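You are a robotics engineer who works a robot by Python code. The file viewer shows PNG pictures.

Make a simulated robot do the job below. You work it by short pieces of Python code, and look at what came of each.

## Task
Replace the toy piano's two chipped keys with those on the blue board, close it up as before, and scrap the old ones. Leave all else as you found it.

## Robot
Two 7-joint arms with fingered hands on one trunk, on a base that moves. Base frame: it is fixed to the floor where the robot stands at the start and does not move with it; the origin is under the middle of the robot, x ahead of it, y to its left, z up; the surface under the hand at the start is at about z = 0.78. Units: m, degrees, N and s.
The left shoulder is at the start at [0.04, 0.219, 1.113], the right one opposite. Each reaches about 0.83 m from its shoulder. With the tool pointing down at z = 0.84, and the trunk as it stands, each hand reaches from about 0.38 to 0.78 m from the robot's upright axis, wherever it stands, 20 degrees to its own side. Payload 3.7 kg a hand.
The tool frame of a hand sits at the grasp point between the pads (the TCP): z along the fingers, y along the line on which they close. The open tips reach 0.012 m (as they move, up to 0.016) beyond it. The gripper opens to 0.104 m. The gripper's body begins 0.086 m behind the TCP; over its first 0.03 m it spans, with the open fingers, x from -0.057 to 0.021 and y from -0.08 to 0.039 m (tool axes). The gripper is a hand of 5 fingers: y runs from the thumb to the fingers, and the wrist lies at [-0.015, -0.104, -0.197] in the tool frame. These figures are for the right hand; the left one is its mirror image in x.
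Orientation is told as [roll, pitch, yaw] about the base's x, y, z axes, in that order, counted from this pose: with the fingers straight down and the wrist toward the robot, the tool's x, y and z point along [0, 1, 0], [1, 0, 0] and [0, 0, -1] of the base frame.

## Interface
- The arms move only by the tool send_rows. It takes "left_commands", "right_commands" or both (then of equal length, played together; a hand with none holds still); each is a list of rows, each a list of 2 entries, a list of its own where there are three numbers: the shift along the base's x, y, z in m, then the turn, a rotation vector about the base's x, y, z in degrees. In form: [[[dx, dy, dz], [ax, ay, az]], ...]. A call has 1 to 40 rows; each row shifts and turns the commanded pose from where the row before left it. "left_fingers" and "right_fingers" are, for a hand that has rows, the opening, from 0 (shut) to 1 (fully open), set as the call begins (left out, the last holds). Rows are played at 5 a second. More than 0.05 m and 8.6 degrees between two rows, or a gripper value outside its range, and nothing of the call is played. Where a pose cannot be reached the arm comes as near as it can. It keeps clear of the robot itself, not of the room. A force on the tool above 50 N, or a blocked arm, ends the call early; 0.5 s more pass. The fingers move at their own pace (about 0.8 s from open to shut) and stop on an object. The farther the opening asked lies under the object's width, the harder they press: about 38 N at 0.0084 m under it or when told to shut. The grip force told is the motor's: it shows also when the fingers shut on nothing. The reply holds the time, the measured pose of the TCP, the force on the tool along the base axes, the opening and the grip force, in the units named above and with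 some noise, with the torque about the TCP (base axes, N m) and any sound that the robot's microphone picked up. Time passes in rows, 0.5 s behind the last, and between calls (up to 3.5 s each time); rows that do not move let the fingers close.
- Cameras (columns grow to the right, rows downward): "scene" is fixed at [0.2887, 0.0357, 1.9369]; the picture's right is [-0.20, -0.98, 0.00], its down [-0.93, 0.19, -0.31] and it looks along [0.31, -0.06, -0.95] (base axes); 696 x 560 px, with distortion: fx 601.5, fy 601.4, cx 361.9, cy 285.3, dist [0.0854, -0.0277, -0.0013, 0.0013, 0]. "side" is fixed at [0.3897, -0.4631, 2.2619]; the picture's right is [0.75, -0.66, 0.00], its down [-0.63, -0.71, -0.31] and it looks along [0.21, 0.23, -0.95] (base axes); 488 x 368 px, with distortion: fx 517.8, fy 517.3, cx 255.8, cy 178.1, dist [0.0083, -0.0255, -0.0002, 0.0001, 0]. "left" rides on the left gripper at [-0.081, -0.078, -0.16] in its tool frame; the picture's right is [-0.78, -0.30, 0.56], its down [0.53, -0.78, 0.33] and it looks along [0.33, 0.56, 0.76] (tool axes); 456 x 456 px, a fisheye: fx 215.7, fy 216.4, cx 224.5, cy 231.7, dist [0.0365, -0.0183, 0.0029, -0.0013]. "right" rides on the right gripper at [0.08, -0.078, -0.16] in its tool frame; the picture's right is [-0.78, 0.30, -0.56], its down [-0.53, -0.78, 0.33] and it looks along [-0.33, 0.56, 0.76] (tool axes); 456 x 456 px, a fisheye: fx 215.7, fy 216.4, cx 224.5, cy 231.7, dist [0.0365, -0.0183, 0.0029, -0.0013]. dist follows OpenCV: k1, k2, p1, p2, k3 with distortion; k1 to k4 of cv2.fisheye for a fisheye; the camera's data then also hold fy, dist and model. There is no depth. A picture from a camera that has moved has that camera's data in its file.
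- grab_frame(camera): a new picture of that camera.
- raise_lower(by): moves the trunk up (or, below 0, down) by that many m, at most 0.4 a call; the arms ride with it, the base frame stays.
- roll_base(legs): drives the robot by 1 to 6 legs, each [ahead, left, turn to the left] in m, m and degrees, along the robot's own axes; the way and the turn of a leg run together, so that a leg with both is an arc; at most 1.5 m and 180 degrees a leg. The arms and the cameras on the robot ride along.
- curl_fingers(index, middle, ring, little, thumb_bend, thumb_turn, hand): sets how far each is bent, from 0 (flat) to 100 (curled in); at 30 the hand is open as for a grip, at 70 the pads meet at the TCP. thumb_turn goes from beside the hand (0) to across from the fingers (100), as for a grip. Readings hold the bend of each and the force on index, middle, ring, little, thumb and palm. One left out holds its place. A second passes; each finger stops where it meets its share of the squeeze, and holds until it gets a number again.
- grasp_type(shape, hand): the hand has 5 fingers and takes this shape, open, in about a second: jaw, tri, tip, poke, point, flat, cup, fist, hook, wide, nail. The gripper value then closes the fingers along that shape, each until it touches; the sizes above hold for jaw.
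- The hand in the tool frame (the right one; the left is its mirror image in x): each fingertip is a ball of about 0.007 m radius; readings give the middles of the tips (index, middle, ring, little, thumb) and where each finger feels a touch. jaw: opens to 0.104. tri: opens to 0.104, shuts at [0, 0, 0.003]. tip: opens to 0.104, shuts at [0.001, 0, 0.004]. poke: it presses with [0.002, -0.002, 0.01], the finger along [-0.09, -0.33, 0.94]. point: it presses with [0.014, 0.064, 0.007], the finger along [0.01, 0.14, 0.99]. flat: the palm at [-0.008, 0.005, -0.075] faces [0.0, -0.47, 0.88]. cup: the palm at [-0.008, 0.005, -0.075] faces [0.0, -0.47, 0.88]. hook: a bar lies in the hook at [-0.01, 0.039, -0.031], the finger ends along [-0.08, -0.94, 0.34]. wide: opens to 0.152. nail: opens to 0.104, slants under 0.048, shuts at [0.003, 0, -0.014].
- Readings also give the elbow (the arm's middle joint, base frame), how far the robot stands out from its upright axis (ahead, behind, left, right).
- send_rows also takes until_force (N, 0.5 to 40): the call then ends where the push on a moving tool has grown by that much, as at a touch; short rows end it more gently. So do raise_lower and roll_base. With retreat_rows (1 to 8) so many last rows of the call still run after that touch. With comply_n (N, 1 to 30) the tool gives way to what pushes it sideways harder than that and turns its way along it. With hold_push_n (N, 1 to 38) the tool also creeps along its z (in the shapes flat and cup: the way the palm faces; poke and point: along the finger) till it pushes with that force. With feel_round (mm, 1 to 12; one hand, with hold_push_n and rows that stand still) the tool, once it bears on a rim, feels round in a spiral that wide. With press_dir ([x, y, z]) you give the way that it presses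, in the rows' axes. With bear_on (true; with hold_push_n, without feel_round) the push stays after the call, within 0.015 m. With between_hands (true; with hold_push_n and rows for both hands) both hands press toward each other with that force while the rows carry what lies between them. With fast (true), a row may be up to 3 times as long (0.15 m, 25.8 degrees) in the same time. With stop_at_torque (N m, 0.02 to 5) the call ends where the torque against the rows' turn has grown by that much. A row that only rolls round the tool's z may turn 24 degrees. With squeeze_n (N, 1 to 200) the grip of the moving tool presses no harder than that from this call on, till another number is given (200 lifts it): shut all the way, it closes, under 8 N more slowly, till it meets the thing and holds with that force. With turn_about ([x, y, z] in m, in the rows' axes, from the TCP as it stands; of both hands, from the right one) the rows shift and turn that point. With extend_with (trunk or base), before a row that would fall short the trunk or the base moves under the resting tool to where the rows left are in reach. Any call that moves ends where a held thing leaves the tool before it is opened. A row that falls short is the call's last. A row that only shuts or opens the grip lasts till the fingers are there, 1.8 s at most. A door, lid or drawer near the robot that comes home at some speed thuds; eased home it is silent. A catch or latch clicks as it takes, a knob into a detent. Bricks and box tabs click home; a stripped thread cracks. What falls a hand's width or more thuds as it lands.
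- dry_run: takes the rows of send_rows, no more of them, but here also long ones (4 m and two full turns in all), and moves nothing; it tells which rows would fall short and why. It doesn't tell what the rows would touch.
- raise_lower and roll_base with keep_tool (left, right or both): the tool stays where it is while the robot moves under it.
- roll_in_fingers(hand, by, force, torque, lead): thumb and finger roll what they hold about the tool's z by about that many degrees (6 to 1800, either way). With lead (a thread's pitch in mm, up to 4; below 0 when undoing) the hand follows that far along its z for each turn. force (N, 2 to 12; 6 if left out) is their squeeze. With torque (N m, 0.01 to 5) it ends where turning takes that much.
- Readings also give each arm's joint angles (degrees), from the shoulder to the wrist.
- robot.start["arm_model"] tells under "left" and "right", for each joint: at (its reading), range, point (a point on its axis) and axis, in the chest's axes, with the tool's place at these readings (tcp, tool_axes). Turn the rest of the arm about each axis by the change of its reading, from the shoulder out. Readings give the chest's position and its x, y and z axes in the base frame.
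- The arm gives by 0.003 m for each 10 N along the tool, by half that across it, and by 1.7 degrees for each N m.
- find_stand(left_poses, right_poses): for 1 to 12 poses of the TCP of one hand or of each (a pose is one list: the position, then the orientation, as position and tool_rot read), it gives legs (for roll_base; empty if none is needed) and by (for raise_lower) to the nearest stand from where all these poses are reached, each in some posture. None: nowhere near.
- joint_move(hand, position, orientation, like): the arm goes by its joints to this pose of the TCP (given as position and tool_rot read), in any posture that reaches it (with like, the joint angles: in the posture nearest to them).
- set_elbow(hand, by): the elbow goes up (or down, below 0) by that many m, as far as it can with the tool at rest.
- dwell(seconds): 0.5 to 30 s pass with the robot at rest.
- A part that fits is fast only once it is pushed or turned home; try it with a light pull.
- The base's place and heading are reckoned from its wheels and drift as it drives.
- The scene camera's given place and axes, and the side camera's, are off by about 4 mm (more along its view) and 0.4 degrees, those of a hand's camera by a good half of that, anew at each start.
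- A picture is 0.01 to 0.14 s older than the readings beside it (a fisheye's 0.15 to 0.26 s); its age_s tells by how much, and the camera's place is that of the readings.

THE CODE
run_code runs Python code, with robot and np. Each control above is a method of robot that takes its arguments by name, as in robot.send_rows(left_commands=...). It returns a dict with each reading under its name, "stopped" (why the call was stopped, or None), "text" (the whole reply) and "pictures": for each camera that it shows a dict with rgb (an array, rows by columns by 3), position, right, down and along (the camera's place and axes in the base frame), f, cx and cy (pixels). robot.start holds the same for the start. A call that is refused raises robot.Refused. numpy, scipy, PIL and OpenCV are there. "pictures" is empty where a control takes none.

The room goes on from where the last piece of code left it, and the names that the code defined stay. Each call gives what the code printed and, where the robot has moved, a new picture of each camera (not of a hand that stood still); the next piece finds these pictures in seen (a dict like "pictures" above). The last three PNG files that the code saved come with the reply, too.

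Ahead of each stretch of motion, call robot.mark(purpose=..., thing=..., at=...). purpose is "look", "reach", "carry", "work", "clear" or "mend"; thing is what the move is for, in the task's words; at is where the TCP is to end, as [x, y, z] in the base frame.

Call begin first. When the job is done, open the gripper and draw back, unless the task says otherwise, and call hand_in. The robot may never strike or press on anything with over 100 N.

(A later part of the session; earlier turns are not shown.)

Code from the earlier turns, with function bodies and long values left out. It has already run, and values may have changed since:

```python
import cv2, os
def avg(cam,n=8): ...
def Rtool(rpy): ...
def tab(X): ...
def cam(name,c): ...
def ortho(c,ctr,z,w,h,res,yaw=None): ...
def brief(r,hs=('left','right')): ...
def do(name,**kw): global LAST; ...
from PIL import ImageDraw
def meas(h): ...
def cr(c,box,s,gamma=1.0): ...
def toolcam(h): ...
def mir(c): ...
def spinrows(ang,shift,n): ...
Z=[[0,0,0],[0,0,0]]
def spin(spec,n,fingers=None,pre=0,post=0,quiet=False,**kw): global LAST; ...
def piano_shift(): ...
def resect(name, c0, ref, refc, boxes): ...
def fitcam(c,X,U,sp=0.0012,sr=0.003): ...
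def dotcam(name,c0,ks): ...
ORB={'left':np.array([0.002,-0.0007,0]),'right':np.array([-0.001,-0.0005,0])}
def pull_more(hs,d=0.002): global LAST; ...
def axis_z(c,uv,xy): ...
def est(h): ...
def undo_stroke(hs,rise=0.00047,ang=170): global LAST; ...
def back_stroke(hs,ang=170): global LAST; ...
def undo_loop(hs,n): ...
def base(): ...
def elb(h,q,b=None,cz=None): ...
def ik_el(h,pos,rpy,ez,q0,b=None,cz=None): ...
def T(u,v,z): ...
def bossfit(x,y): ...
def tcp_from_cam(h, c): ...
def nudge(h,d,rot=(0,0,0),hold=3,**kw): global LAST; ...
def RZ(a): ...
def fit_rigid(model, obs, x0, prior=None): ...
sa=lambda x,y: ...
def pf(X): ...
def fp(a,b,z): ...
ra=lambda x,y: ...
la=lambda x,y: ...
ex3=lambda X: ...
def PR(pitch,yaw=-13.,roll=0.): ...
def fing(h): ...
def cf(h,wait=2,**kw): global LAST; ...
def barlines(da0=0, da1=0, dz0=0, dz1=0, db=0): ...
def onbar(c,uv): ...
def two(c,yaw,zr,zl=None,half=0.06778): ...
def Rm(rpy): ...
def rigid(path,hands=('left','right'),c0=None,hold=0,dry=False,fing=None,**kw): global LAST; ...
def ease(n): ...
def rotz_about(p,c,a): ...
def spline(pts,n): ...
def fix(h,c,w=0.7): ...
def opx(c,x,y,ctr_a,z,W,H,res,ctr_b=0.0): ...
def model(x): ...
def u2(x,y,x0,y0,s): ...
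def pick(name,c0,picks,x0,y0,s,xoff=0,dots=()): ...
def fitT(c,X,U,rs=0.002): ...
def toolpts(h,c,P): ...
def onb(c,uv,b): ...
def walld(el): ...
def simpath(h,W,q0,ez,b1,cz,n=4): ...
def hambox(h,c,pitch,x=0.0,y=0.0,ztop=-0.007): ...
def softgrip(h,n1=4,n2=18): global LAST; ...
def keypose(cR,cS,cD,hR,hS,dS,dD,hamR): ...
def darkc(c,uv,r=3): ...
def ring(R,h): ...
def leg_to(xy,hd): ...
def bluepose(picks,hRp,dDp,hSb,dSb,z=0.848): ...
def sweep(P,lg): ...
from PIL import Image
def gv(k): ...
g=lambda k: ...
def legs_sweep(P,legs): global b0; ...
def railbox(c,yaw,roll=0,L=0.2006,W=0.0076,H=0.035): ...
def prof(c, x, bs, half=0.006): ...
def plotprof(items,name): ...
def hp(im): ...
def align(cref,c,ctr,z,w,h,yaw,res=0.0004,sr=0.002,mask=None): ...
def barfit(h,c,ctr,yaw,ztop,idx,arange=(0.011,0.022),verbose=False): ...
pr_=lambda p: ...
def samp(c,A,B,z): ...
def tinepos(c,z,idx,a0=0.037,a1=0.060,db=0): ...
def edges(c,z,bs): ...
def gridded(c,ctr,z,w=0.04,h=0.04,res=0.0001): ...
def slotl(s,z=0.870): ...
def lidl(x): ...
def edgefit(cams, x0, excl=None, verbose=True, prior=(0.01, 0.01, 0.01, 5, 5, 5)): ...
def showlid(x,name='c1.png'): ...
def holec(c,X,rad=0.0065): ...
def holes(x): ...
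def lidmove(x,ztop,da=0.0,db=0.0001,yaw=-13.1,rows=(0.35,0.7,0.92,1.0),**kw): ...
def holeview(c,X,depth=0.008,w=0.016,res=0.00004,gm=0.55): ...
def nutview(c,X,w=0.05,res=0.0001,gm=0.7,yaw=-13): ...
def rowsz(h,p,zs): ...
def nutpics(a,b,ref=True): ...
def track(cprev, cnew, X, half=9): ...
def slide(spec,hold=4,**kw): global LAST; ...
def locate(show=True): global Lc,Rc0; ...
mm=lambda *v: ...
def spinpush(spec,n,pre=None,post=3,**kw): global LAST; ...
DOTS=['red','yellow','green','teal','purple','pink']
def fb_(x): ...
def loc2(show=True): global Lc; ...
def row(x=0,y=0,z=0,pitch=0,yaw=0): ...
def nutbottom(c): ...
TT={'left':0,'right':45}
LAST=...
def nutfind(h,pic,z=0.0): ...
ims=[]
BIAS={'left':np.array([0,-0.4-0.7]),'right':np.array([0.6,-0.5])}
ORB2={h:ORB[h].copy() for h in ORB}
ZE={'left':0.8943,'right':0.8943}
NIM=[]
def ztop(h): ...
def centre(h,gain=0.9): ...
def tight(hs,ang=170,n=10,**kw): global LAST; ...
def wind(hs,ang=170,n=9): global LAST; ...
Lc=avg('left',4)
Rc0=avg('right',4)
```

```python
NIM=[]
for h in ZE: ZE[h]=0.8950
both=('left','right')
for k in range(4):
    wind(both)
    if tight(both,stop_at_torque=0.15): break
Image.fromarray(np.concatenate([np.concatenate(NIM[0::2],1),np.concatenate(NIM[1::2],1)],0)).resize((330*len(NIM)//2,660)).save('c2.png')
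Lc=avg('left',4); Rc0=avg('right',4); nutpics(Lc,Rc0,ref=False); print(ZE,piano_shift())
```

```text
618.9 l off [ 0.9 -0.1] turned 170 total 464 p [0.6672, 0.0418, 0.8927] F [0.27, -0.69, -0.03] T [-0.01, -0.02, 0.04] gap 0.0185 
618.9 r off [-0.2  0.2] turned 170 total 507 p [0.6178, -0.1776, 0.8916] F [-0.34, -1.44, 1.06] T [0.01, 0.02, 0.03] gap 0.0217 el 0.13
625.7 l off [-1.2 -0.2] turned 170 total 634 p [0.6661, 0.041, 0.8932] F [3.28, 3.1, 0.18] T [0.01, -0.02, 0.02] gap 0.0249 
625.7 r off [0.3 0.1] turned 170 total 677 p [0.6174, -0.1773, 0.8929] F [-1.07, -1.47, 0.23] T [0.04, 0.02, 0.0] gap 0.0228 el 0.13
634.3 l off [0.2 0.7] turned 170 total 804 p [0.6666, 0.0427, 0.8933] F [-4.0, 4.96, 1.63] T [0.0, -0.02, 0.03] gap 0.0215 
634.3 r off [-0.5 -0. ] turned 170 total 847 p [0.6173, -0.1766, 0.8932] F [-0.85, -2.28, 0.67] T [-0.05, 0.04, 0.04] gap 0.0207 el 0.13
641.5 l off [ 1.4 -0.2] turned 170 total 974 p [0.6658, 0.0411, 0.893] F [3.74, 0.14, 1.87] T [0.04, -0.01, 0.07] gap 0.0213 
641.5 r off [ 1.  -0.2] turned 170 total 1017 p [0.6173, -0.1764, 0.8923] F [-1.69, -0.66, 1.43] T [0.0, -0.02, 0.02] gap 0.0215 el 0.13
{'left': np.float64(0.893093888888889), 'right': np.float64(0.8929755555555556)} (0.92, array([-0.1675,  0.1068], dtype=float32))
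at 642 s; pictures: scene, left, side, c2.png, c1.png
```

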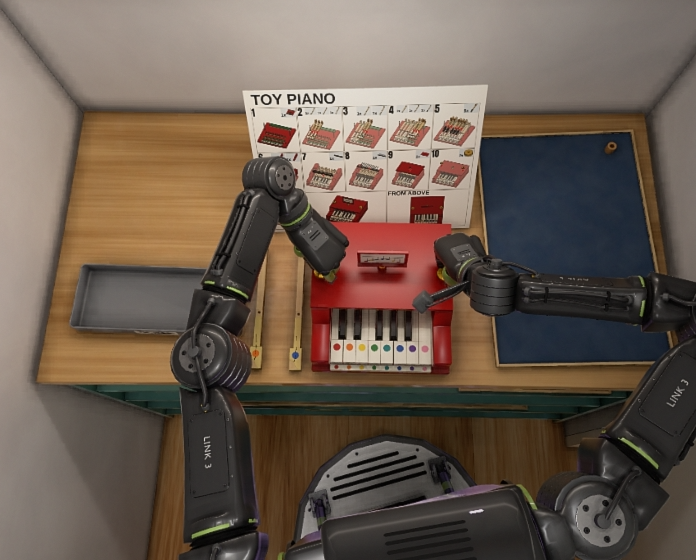

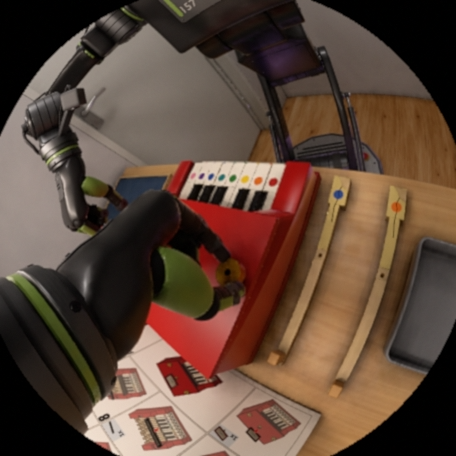

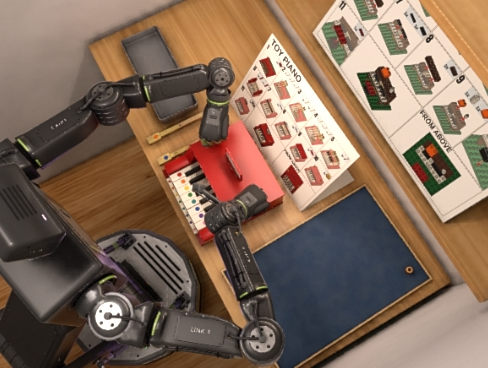

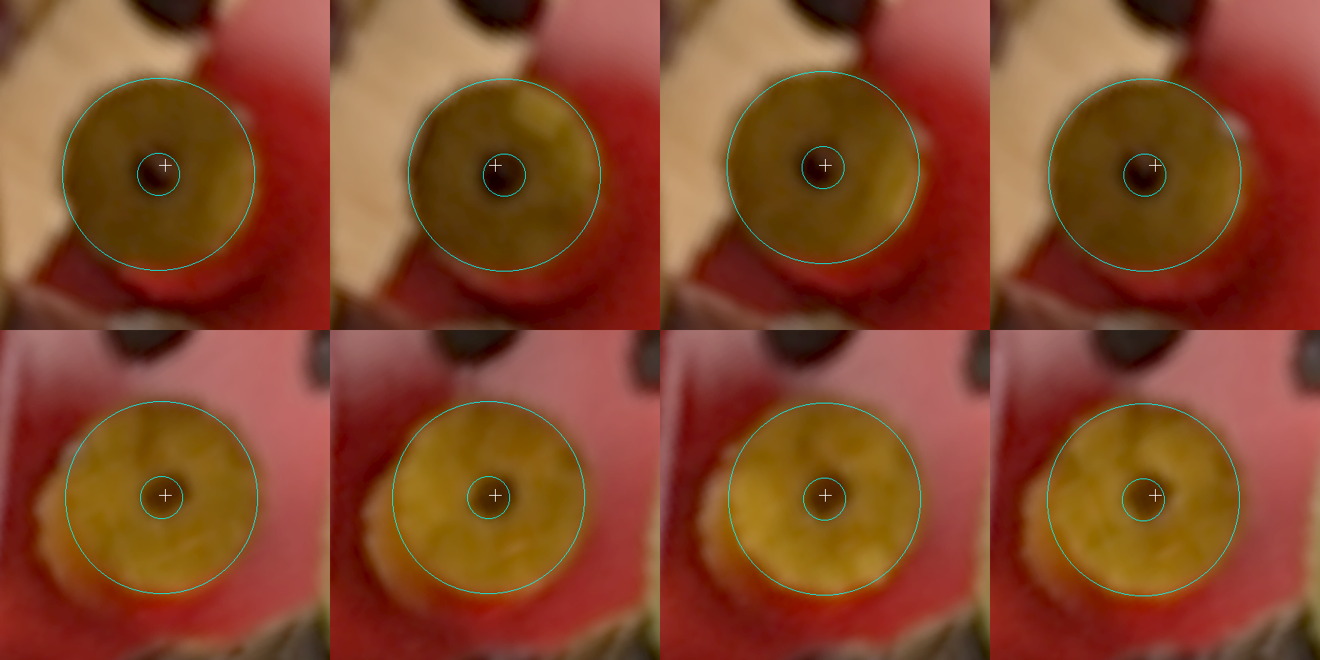

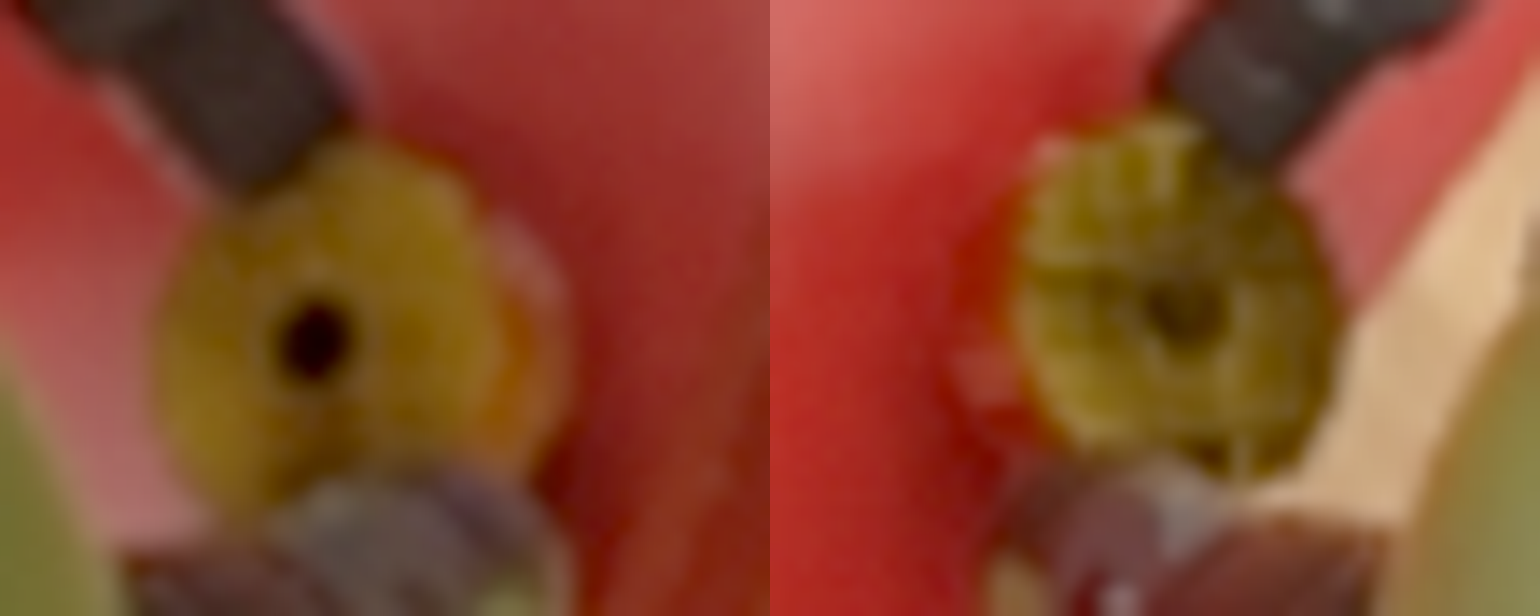

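```python
def circ_centre(im):
    m=(im[...,0]<5)&(im[...,1]>250)&(im[...,2]>250); y,x=np.nonzero(m); return (x.min()+x.max())/2,(y.min()+y.max())/2
al=[]
for im in NIM:
    cx,cy=circ_centre(im); M=np.float32([[1,0,220-cx],[0,1,220-cy]]); al.append(cv2.warpAffine(im,M,(440,440)))
def edgeoff(im,n,t,rng):
    n=np.array(n,float); n/=np.linalg.norm(n); d=np.array([-n[1],n[0]]); s=np.arange(*rng); out=[]
    for tt in t:
        P=220+np.outer(s,n)[None]+(tt+np.arange(-12,13))[:,None,None]*d; v=cv2.remap(im.astype(np.float32),P[...,0].astype(np.float32),P[...,1].astype(np.float32),cv2.INTER_LINEAR).mean(0)
        g_=np.abs(np.gradient(cv2.GaussianBlur(v[:,1:2],(0,0),3)[:,0])); w=np.clip(g_-0.6*g_.max(),0,None); out.append((w*s).sum()/w.sum()/10)
    return np.round(out,2)
nL=[-np.cos(np.radians(38)),-np.sin(np.radians(38))]
for im in al[0::2]: print('L',edgeoff(im,nL,(-170,170),(-30,80)))
for im in al[1::2]: print('R',edgeoff(im,[-1,-0.12],(90,140),(140,212)))
Image.fromarray(np.concatenate([np.concatenate([al[0],al[6]],1),np.concatenate([al[1],al[7]],1)],0)).save('c1.png')
Image.fromarray(np.concatenate([cr(Rc0,(45,90,95,135),14,0.6),cr(Lc,(85,190,135,235),14,0.5)],1)).save('c2.png')
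```

```text
L [5.22 4.93]
L [4.43 0.01]
L [5.87 4.16]
L [6.01 5.9 ]
R [20.44 20.55]
R [18.03 15.91]
R [20.31 20.53]
R [20.02 20.14]
at 642 s; pictures: c1.png, c2.png
```

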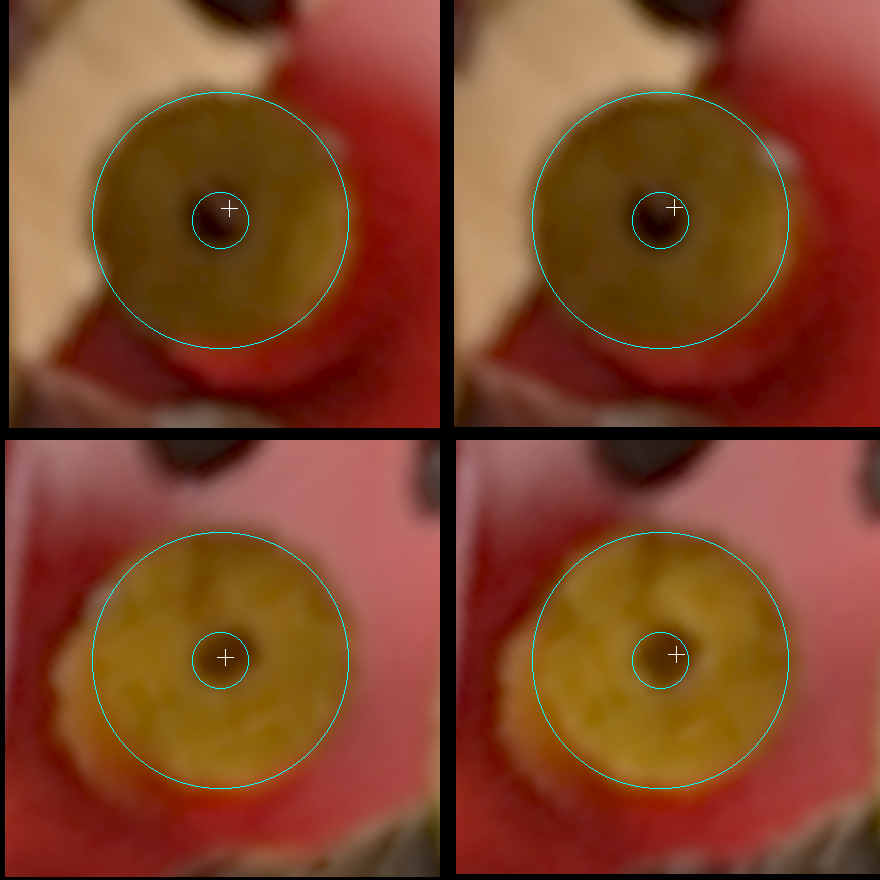

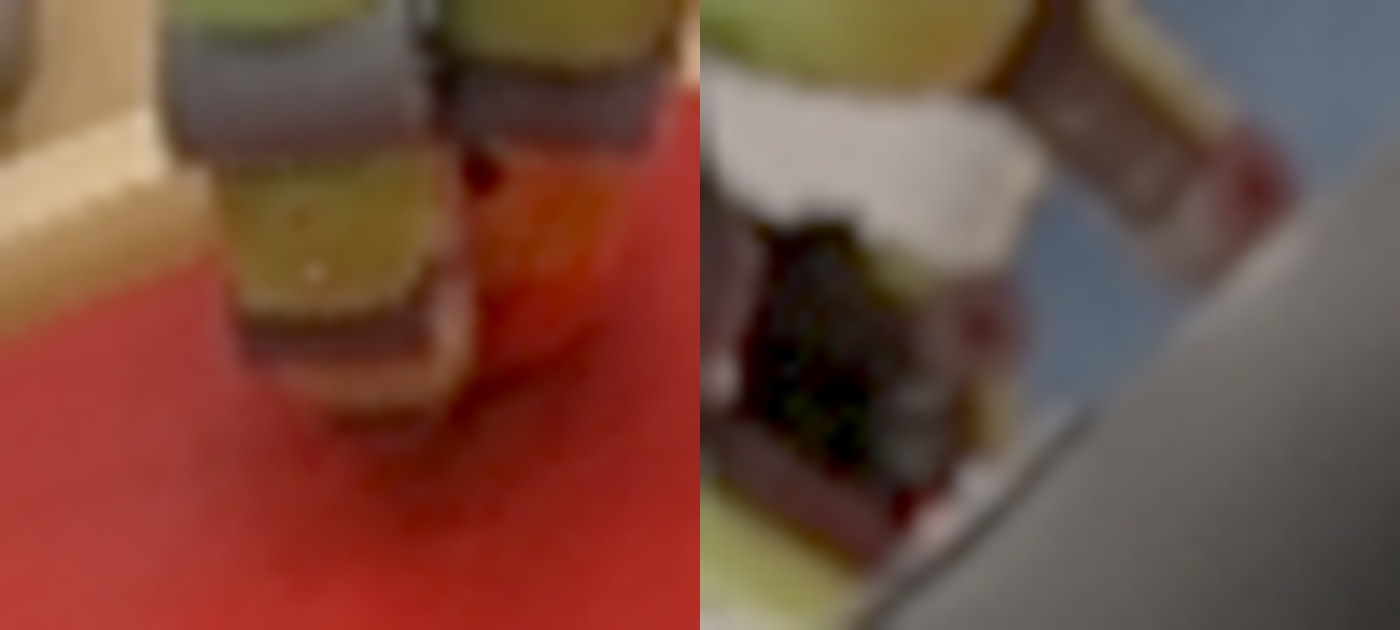

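```python
NIM=[]
for k in range(5):
    wind(both)
    if tight(both,stop_at_torque=0.15): break
al=[]
for im in NIM:
    cx,cy=circ_centre(im); al.append(cv2.warpAffine(im,np.float32([[1,0,220-cx],[0,1,220-cy]]),(440,440)))
print('L',[edgeoff(im,nL,(-170,170),(20,110)).tolist() for im in al[0::2]]); print('R',[edgeoff(im,[-1,-0.12],(90,140),(160,212)).tolist() for im in al[1::2]])
Image.fromarray(np.concatenate([np.concatenate(NIM[0::2],1),np.concatenate(NIM[1::2],1)],0)).resize((300*len(NIM)//2,600)).save('c2.png')
Lc=avg('left',4); Rc0=avg('right',4); nutpics(Lc,Rc0,ref=False); print(ZE,piano_shift())
```

```text
650.0 l off [-0.2 -0.9] turned 170 total 1144 p [0.6656, 0.0415, 0.8916] F [5.05, 2.61, 0.26] T [0.01, -0.07, 0.02] gap 0.0224 
650.0 r off [-0.7 -0. ] turned 170 total 1187 p [0.6178, -0.1763, 0.8924] F [-2.25, -2.86, 1.03] T [-0.01, -0.01, 0.0] gap 0.0232 el 0.13
659.6 l off [-0.2  0.3] turned 170 total 1315 p [0.6672, 0.0408, 0.8909] F [4.18, 1.1, 0.18] T [0.0, -0.03, 0.03] gap 0.024 
659.6 r off [0.5 0.2] turned 170 total 1357 p [0.6172, -0.1769, 0.8903] F [-2.0, -0.36, 0.63] T [-0.02, -0.03, 0.03] gap 0.0219 el 0.13
668.1 l off [0.1 0.9] turned 170 total 1485 p [0.6669, 0.0403, 0.8907] F [1.7, -0.56, 0.46] T [-0.02, 0.0, 0.01] gap 0.0188 
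668.1 r off [-1.4 -0. ] turned 170 total 1527 p [0.6172, -0.1772, 0.8903] F [-1.07, -3.61, -0.06] T [-0.01, 0.03, 0.03] gap 0.0227 el 0.13
675.6 l off [ 0.2 -0.8] turned 170 total 1655 p [0.6638, 0.0441, 0.8911] F [-2.98, 8.15, 0.25] T [0.05, 0.0, 0.15] gap 0.0229 
675.6 r off [ 1.3 -0.7] turned 170 total 1698 p [0.6175, -0.1777, 0.8914] F [-1.82, -2.57, 0.57] T [-0.02, -0.02, -0.02] gap 0.0228 el 0.13
682.3 l off [-0.1 -0.8] turned 39 total 1694 p [0.6653, 0.0374, 0.8909] F [-0.7, -4.0, 0.8] T [-0.03, -0.01, -0.01] gap 0.02 
682.3 r off [-0.1  0.8] turned 38 total 1736 p [0.6156, -0.1772, 0.8921] F [-0.7, 2.2, 1.3] T [0.04, 0.01, 0.15] gap 0.0167 el 0.20
STOP stopped in row 6 (right hand): the torque grew by the amount asked; the commanded pose is now the measured one
L [[6.05, 7.67], [6.63, 6.44], [7.03, 5.45], [7.02, 7.83], [6.98, 6.77]]
R [[20.32, 20.51], [19.53, 19.84], [20.11, 20.13], [19.8, 19.99], [20.16, 20.47]]
{'left': np.float64(0.8907313888888889), 'right': np.float64(0.8906122222222222)} (0.926, array([-0.1407,  0.1074], dtype=float32))
at 682 s; pictures: scene, right, left, side, c2.png, c1.png
```

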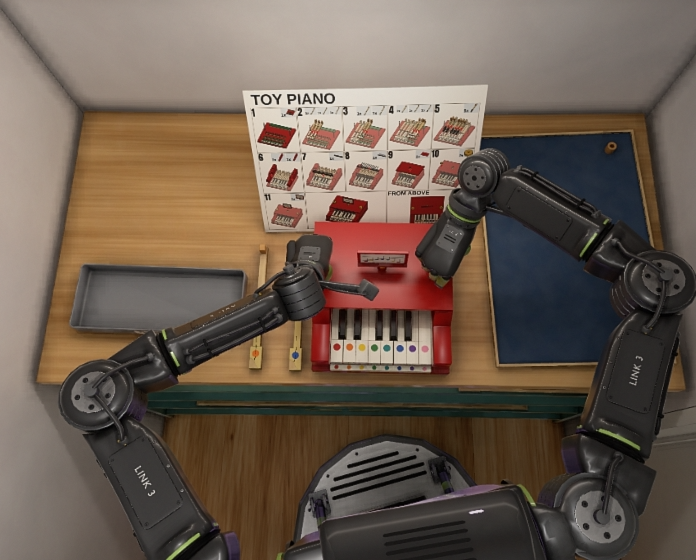

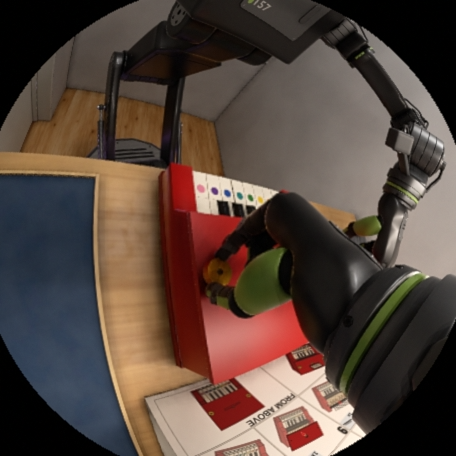

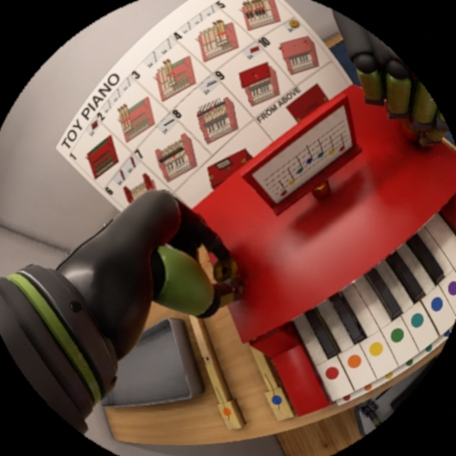

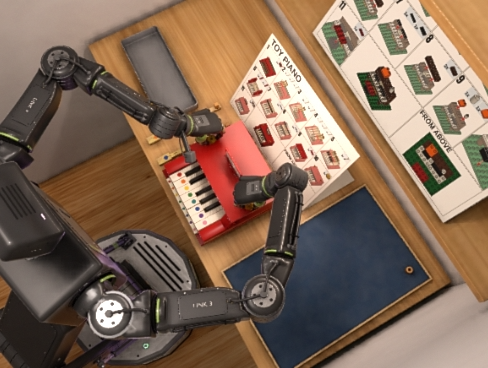

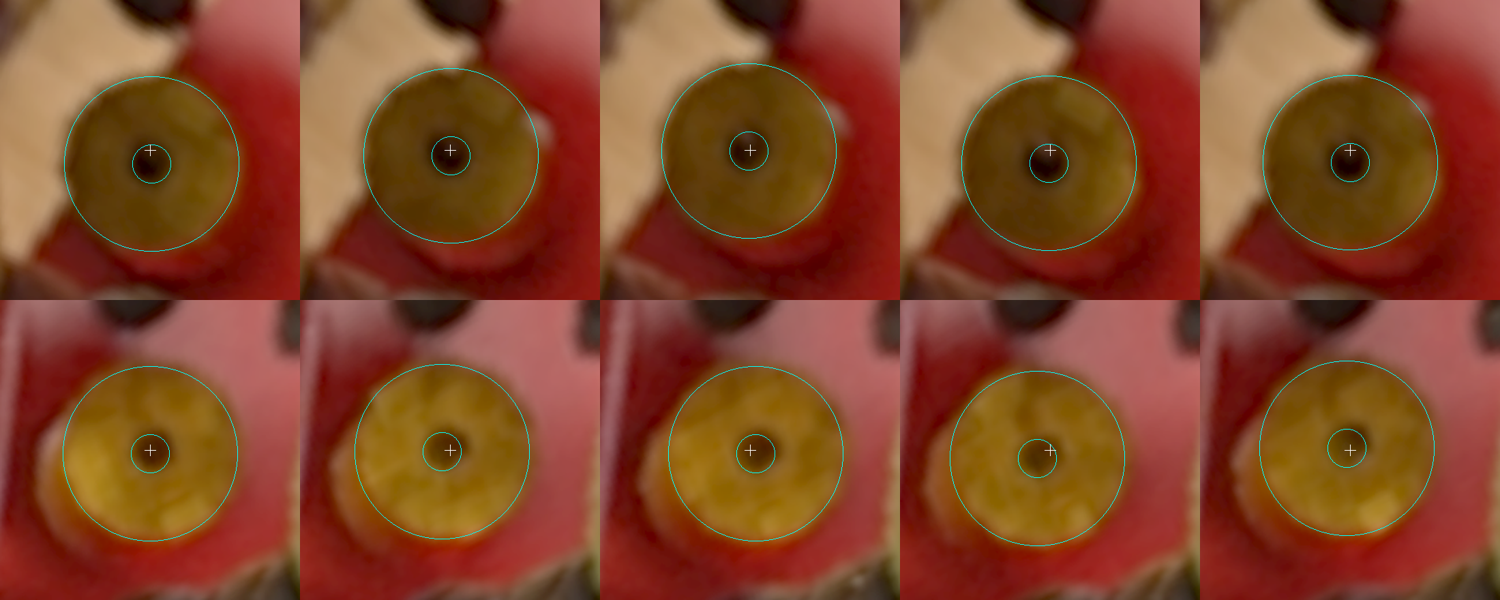

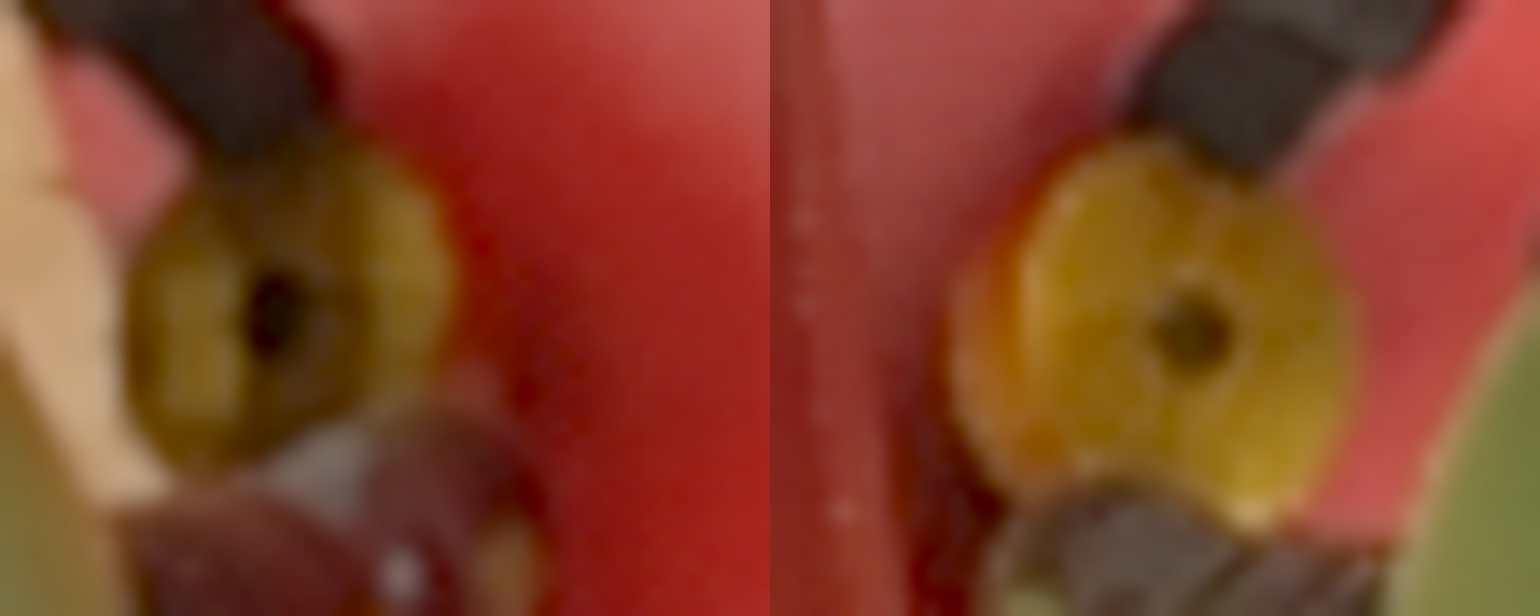

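```python
r=do('send_rows',left_commands=[Z]*2,right_commands=[Z]*2,left_fingers=0.37,right_fingers=0.37)
NIM=[]
for h in both:
    pic=avg(h,5); p,o=tcp_from_cam(h,cam(h,pic)); q,w,im,sc=nutfind(h,pic,0.5); NIM.append(im); print(h,np.round(q,1),sc,np.round(p,4),np.round(o,1))
Image.fromarray(np.concatenate(NIM,1)).save('c1.png')
Lc=avg('left',8); c=dotcam('left',Lc,DOTS[:4]); print(tcp_from_cam('left',c))
Image.fromarray(np.concatenate([cr(Lc,(200,240,270,310),9,0.55),cr(gv('L5'),(200,240,270,310),9,0.55)],1)).save('c2.png')
```

```text
t 683.9 stopped: None
  left [0.6648, 0.04, 0.8921] [0.4, -0.1, -14.0] F [0.6, -0.5, 0.3] T [0.0, 0.0, 0.0] gap 0.0384 grip 0.2 ff [0.1, 0.0, 0.0, 0.0, 0.0, 0.0]
    q [89.2, 25.5, -95.3, 102.4, 53.6, -68.2, 68.2] elbow(tab) [0.376 0.445 1.118] chest z 1.1223
  right [0.6158, -0.1776, 0.8918] [0.2, 0.0, 136.0] F [-1.0, 0.8, 0.8] T [0.02, 0.04, 0.02] gap 0.0395 grip 0.1 ff [0.0, 0.0, 0.1, 0.1, 0.0, 0.1]
    q [89.4, 42.4, -95.4, 77.8, 127.2, -90.0, -99.4] elbow(tab) [ 0.534 -0.297  1.121] chest z 1.1223
  >> left_mean force: [-0.01, -0.83, -0.24]
  >> right_mean force: [-0.15, 0.57, 0.45]
  >> left joints allow a turn about the tool's z of: [140.0, -140.0]
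  >> right joints allow a turn about the tool's z of: [240.0, -90.0]
left [1.7 0.6] 0.13 [0.6656 0.0395 0.8915] [  0.3   0.  -14. ]
right [-1.2 -0.3] 0.13 [ 0.6167 -0.1767  0.8892] [  0.2   0.  136.2]
(array([0.6669, 0.0414, 0.8927]), array([  0.4037,  -0.0369, -13.9129]))
at 684 s; pictures: scene, right, left, side, c1.png, c2.png
```

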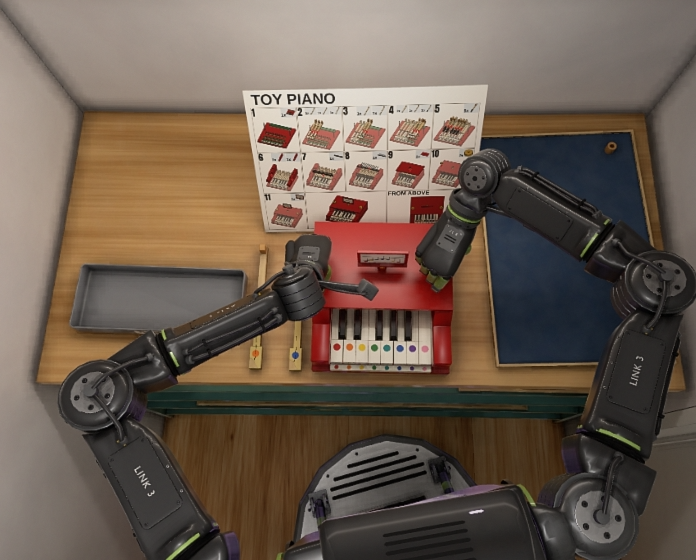

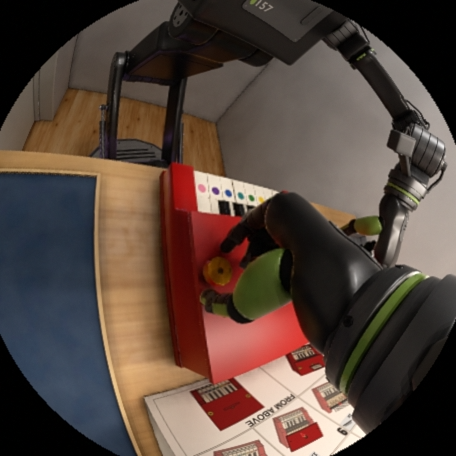

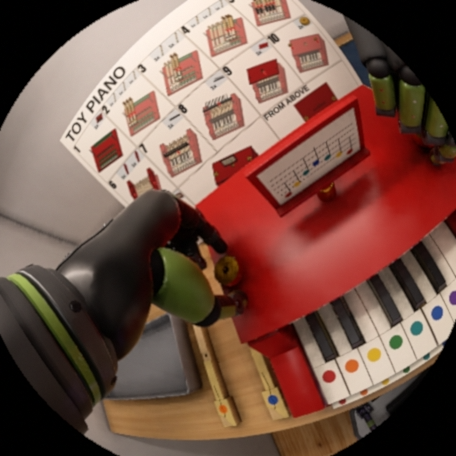

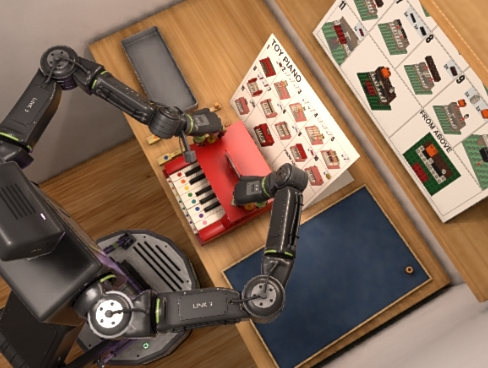

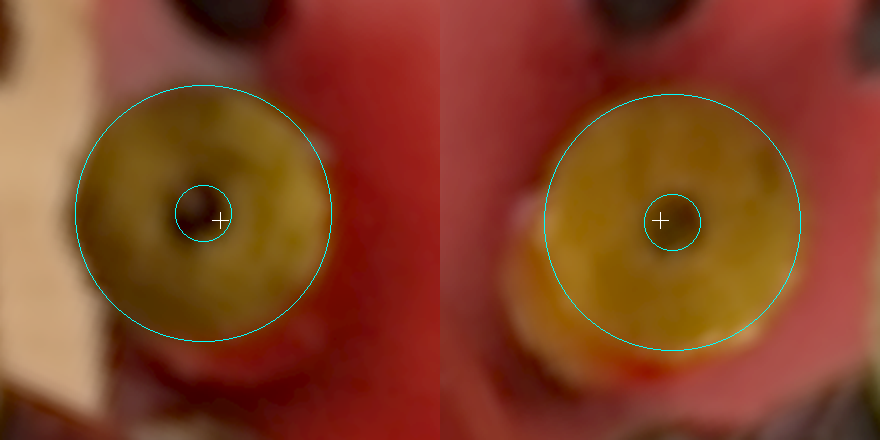

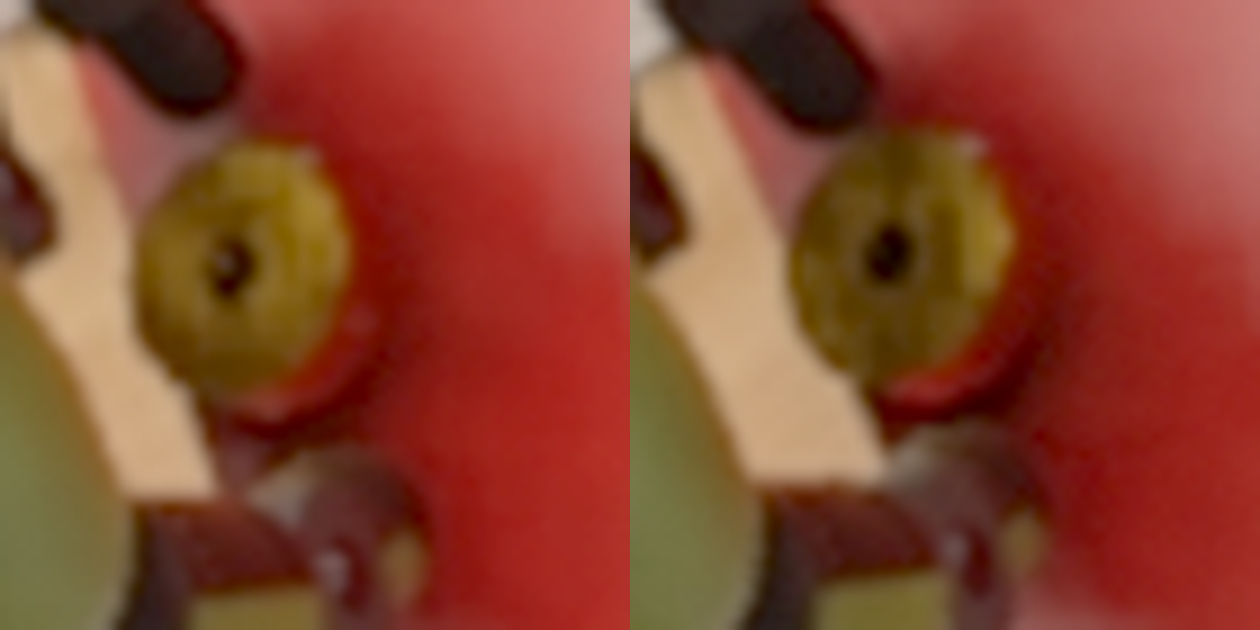

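```python
Lc=avg('left',4); Rc0=avg('right',4); Sc=avg('scene',4)
nutpics(Lc,Rc0,ref=False)
NIM.clear()
for h in both:
    pic=Lc if h=='left' else Rc0
    q,w,im,sc=nutfind(h,pic,(ZE[h]-ztop(h))*1e3); print(h,q,sc,ztop(h),meas(h)); NIM.append(im)
Image.fromarray(np.concatenate(NIM,1)).save('c2.png')
Image.fromarray(cr(Sc,(200,60,560,330),3,0.7)).save('c3.png')
print(LAST['text'])
```

```text
left [1.215  0.0618] 0.13 0.8912944444444445 (array([0.6648, 0.04  , 0.8921]), array([  0.4,  -0.1, -14. ]))
right [-0.6083 -0.8367] 0.13 0.8911783333333334 (array([ 0.6158, -0.1776,  0.8918]), array([  0.2,   0. , 136. ]))
clock: 683.9
left_position: [0.6648, 0.04, 0.8921]
left_tool_rot: [0.4, -0.1, -14.0]
left_contact_force: [0.6, -0.5, 0.3]
left_mean force: [-0.01, -0.83, -0.24]
left_torque: [0.0, 0.0, 0.0]
left_finger_gap: 0.0384
left_gripper_force: 0.2
left_shape: tip
left_bend: [54.0, 93.0, 95.0, 96.0, 54.0, 100.0]
left_finger forces: [0.1, 0.0, 0.0, 0.0, 0.0, 0.0]
left_fingertips: [[-0.0003, 0.0261, 0.0039], [0.0075, -0.0037, -0.0478], [0.0249, -0.0067, -0.0565], [0.0373, -0.0078, -0.062], [-0.0003, -0.028, 0.0032]]
left_joint angles: [89.2, 25.5, -95.3, 102.4, 53.6, -68.2, 68.2]
left_elbow: [0.4623, 0.3536, 1.1184]
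right_position: [0.6158, -0.1776, 0.8918]
right_tool_rot: [0.2, 0.0, 136.0]
right_contact_force: [-1.0, 0.8, 0.8]
right_mean force: [-0.15, 0.57, 0.45]
right_torque: [0.02, 0.04, 0.02]
right_finger_gap: 0.0395
right_gripper_force: 0.1
right_shape: tip
right_bend: [54.0, 93.0, 95.0, 96.0, 54.0, 100.0]
right_finger forces: [0.0, 0.0, 0.1, 0.1, 0.0, 0.1]
right_fingertips: [[-0.0001, 0.0272, 0.0041], [-0.0094, -0.0038, -0.0479], [-0.0251, -0.0071, -0.0558], [-0.0376, -0.0081, -0.0623], [-0.0001, -0.0278, 0.0034]]
right_joint angles: [89.4, 42.4, -95.4, 77.8, 127.2, -90.0, -99.4]
right_elbow: [0.4578, -0.4045, 1.1212]
left joints allow a turn about the tool's z of: [140.0, -140.0]
right joints allow a turn about the tool's z of: [240.0, -90.0]
trunk travel left (down, up): [-0.361, 0.11]
robot x, y, heading: [0.1473, -0.0042, 3.0]
stands out: [0.599, 0.367, 0.397, 0.487]
chest position: [0.1521, -0.0019, 1.1223]
chest axes: [[0.9985, 0.0548, -0.0027], [-0.0548, 0.9985, 0.0008], [0.0027, -0.0006, 1.0]]
at 684 s; pictures: c1.png, c2.png, c3.png
```

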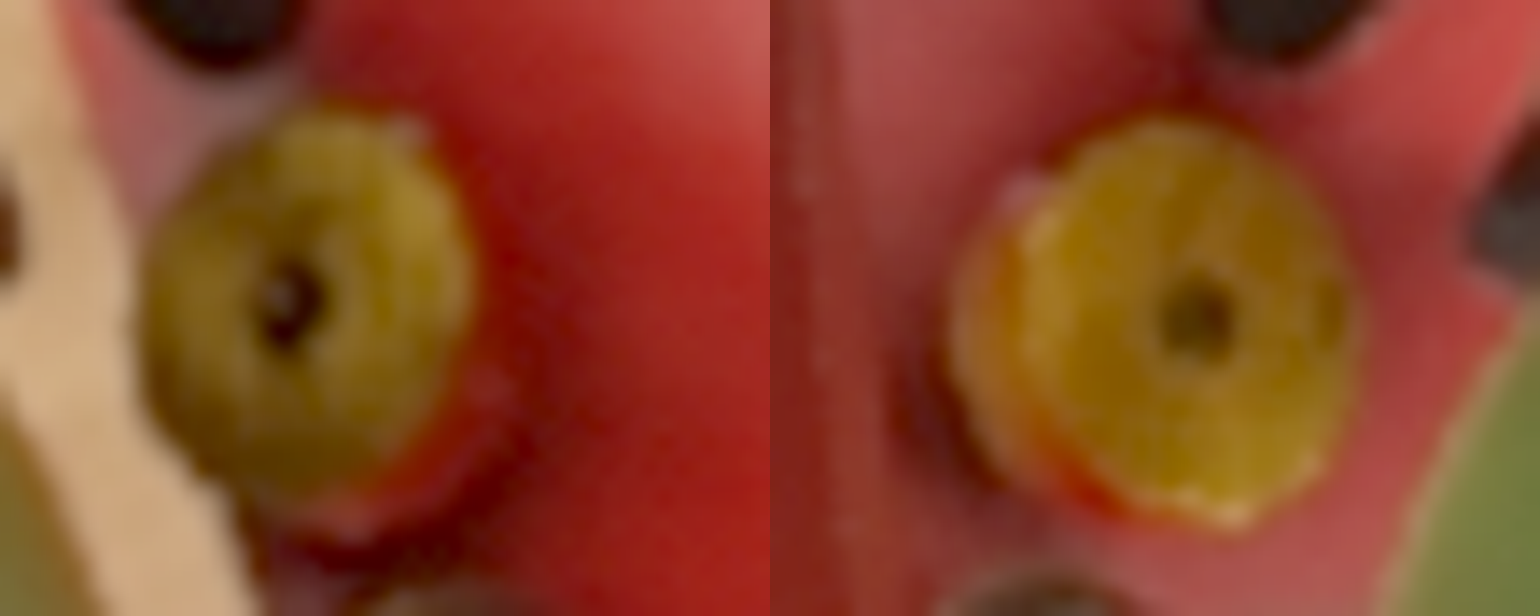

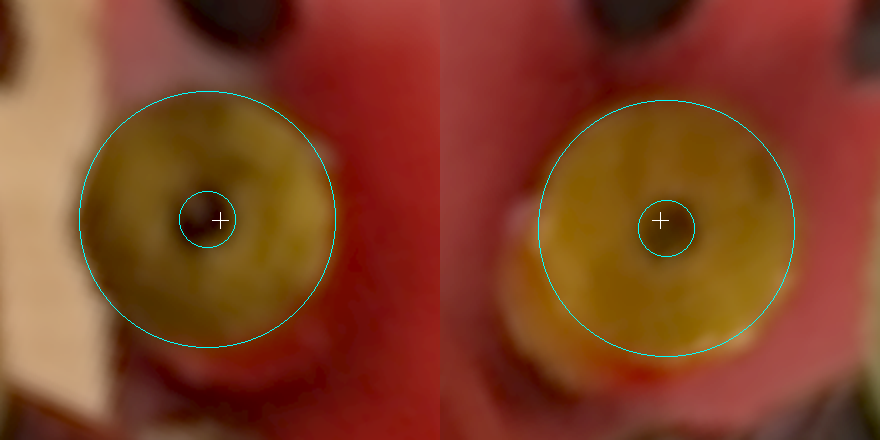

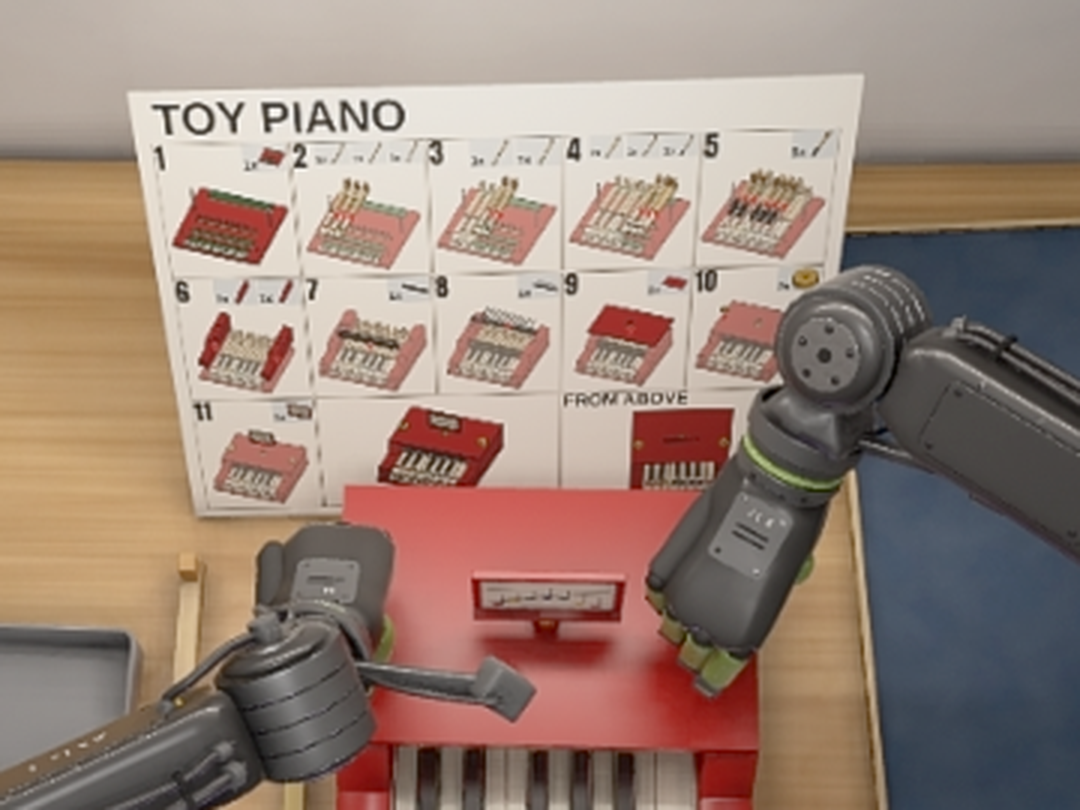

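```python
def snug(hs,ang=100,n=22,tq=0.25,sq=18,recentre=True,bias=0.5):
    global LAST
    a={};Q={}
    for h in hs:
        if recentre:
            pic=avg(h,3); p,o=tcp_from_cam(h,cam(h,pic))
            q,w,im,sc=nutfind(h,pic,(ZE[h]-ztop(h))*1e3); q=q-BIAS[h]*bias; Q[h]=q
            e=Rtool(o)@np.r_[q,0]/1e3*0.9; e[2]=0
            pre=[[e.tolist(),[0,0,0]],Z,Z,Z]
        else: pre=[]; Q[h]=0
        a[h+'_commands']=pre+spinrows(-ang,-ORB2[h]*ang/170,n)+[Z]*2; a[h+'_fingers']=0
    y0={h:LAST[h+'_tool_rot'][2] for h in hs}
    LAST=robot.send_rows(**a,squeeze_n=sq,stop_at_torque=tq)
    for h in hs:
        turned=(y0[h]-LAST[h+'_tool_rot'][2]+20)%360-20; TT[h]+=turned
        print(LAST['clock'],h[0],'off',np.round(Q[h],1),'turned %.0f total %.0f'%(turned,TT[h]),'p',LAST[h+'_position'],LAST[h+'_tool_rot'],'F',LAST.get(h+'_mean force',LAST[h+'_contact_force']),'T',LAST[h+'_torque'],'gap',LAST[h+'_finger_gap'],LAST[h+'_finger forces'],LAST[h+'_fingertips'][0],LAST[h+'_fingertips'][4])
    print('STOP',LAST['stopped'])
    for l in LAST['text'].split('\n'):
        if 'sound' in l or 'heard' in l or 'click' in l or 'crack' in l: print('  >>',l)
robot.mark(purpose='work',thing='the two lid nuts',at=[0.6648,0.040,0.891])
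snug(both)
```

```text
690.2 l off [1.2 0.6] turned 100 total 1794 p [0.6626, 0.0415, 0.895] [0.1, -0.3, -113.9] F [-6.15, 5.49, 3.25] T [0.04, 0.01, 0.0] gap 0.0026 [0.0, 0.1, 0.1, 0.0, 0.0, 0.0] [-0.0019, 0.0045, 0.0027] [-0.0088, 0.0004, 0.001]
690.2 r off [-0.9 -0.6] turned 100 total 1835 p [0.6121, -0.175, 0.8901] [0.9, -0.1, 36.4] F [-4.65, 2.41, -0.41] T [0.06, -0.01, -0.02] gap 0.0001 [0.0, 0.0, 0.0, 0.0, 0.0, 0.0] [0.0032, -0.0021, 0.0004] [-0.0037, -0.0053, 0.0015]
STOP stopped in row 28 (left hand): the held thing left the tool; the commanded pose is now the measured one
at 690 s; pictures: scene, right, left, side
```

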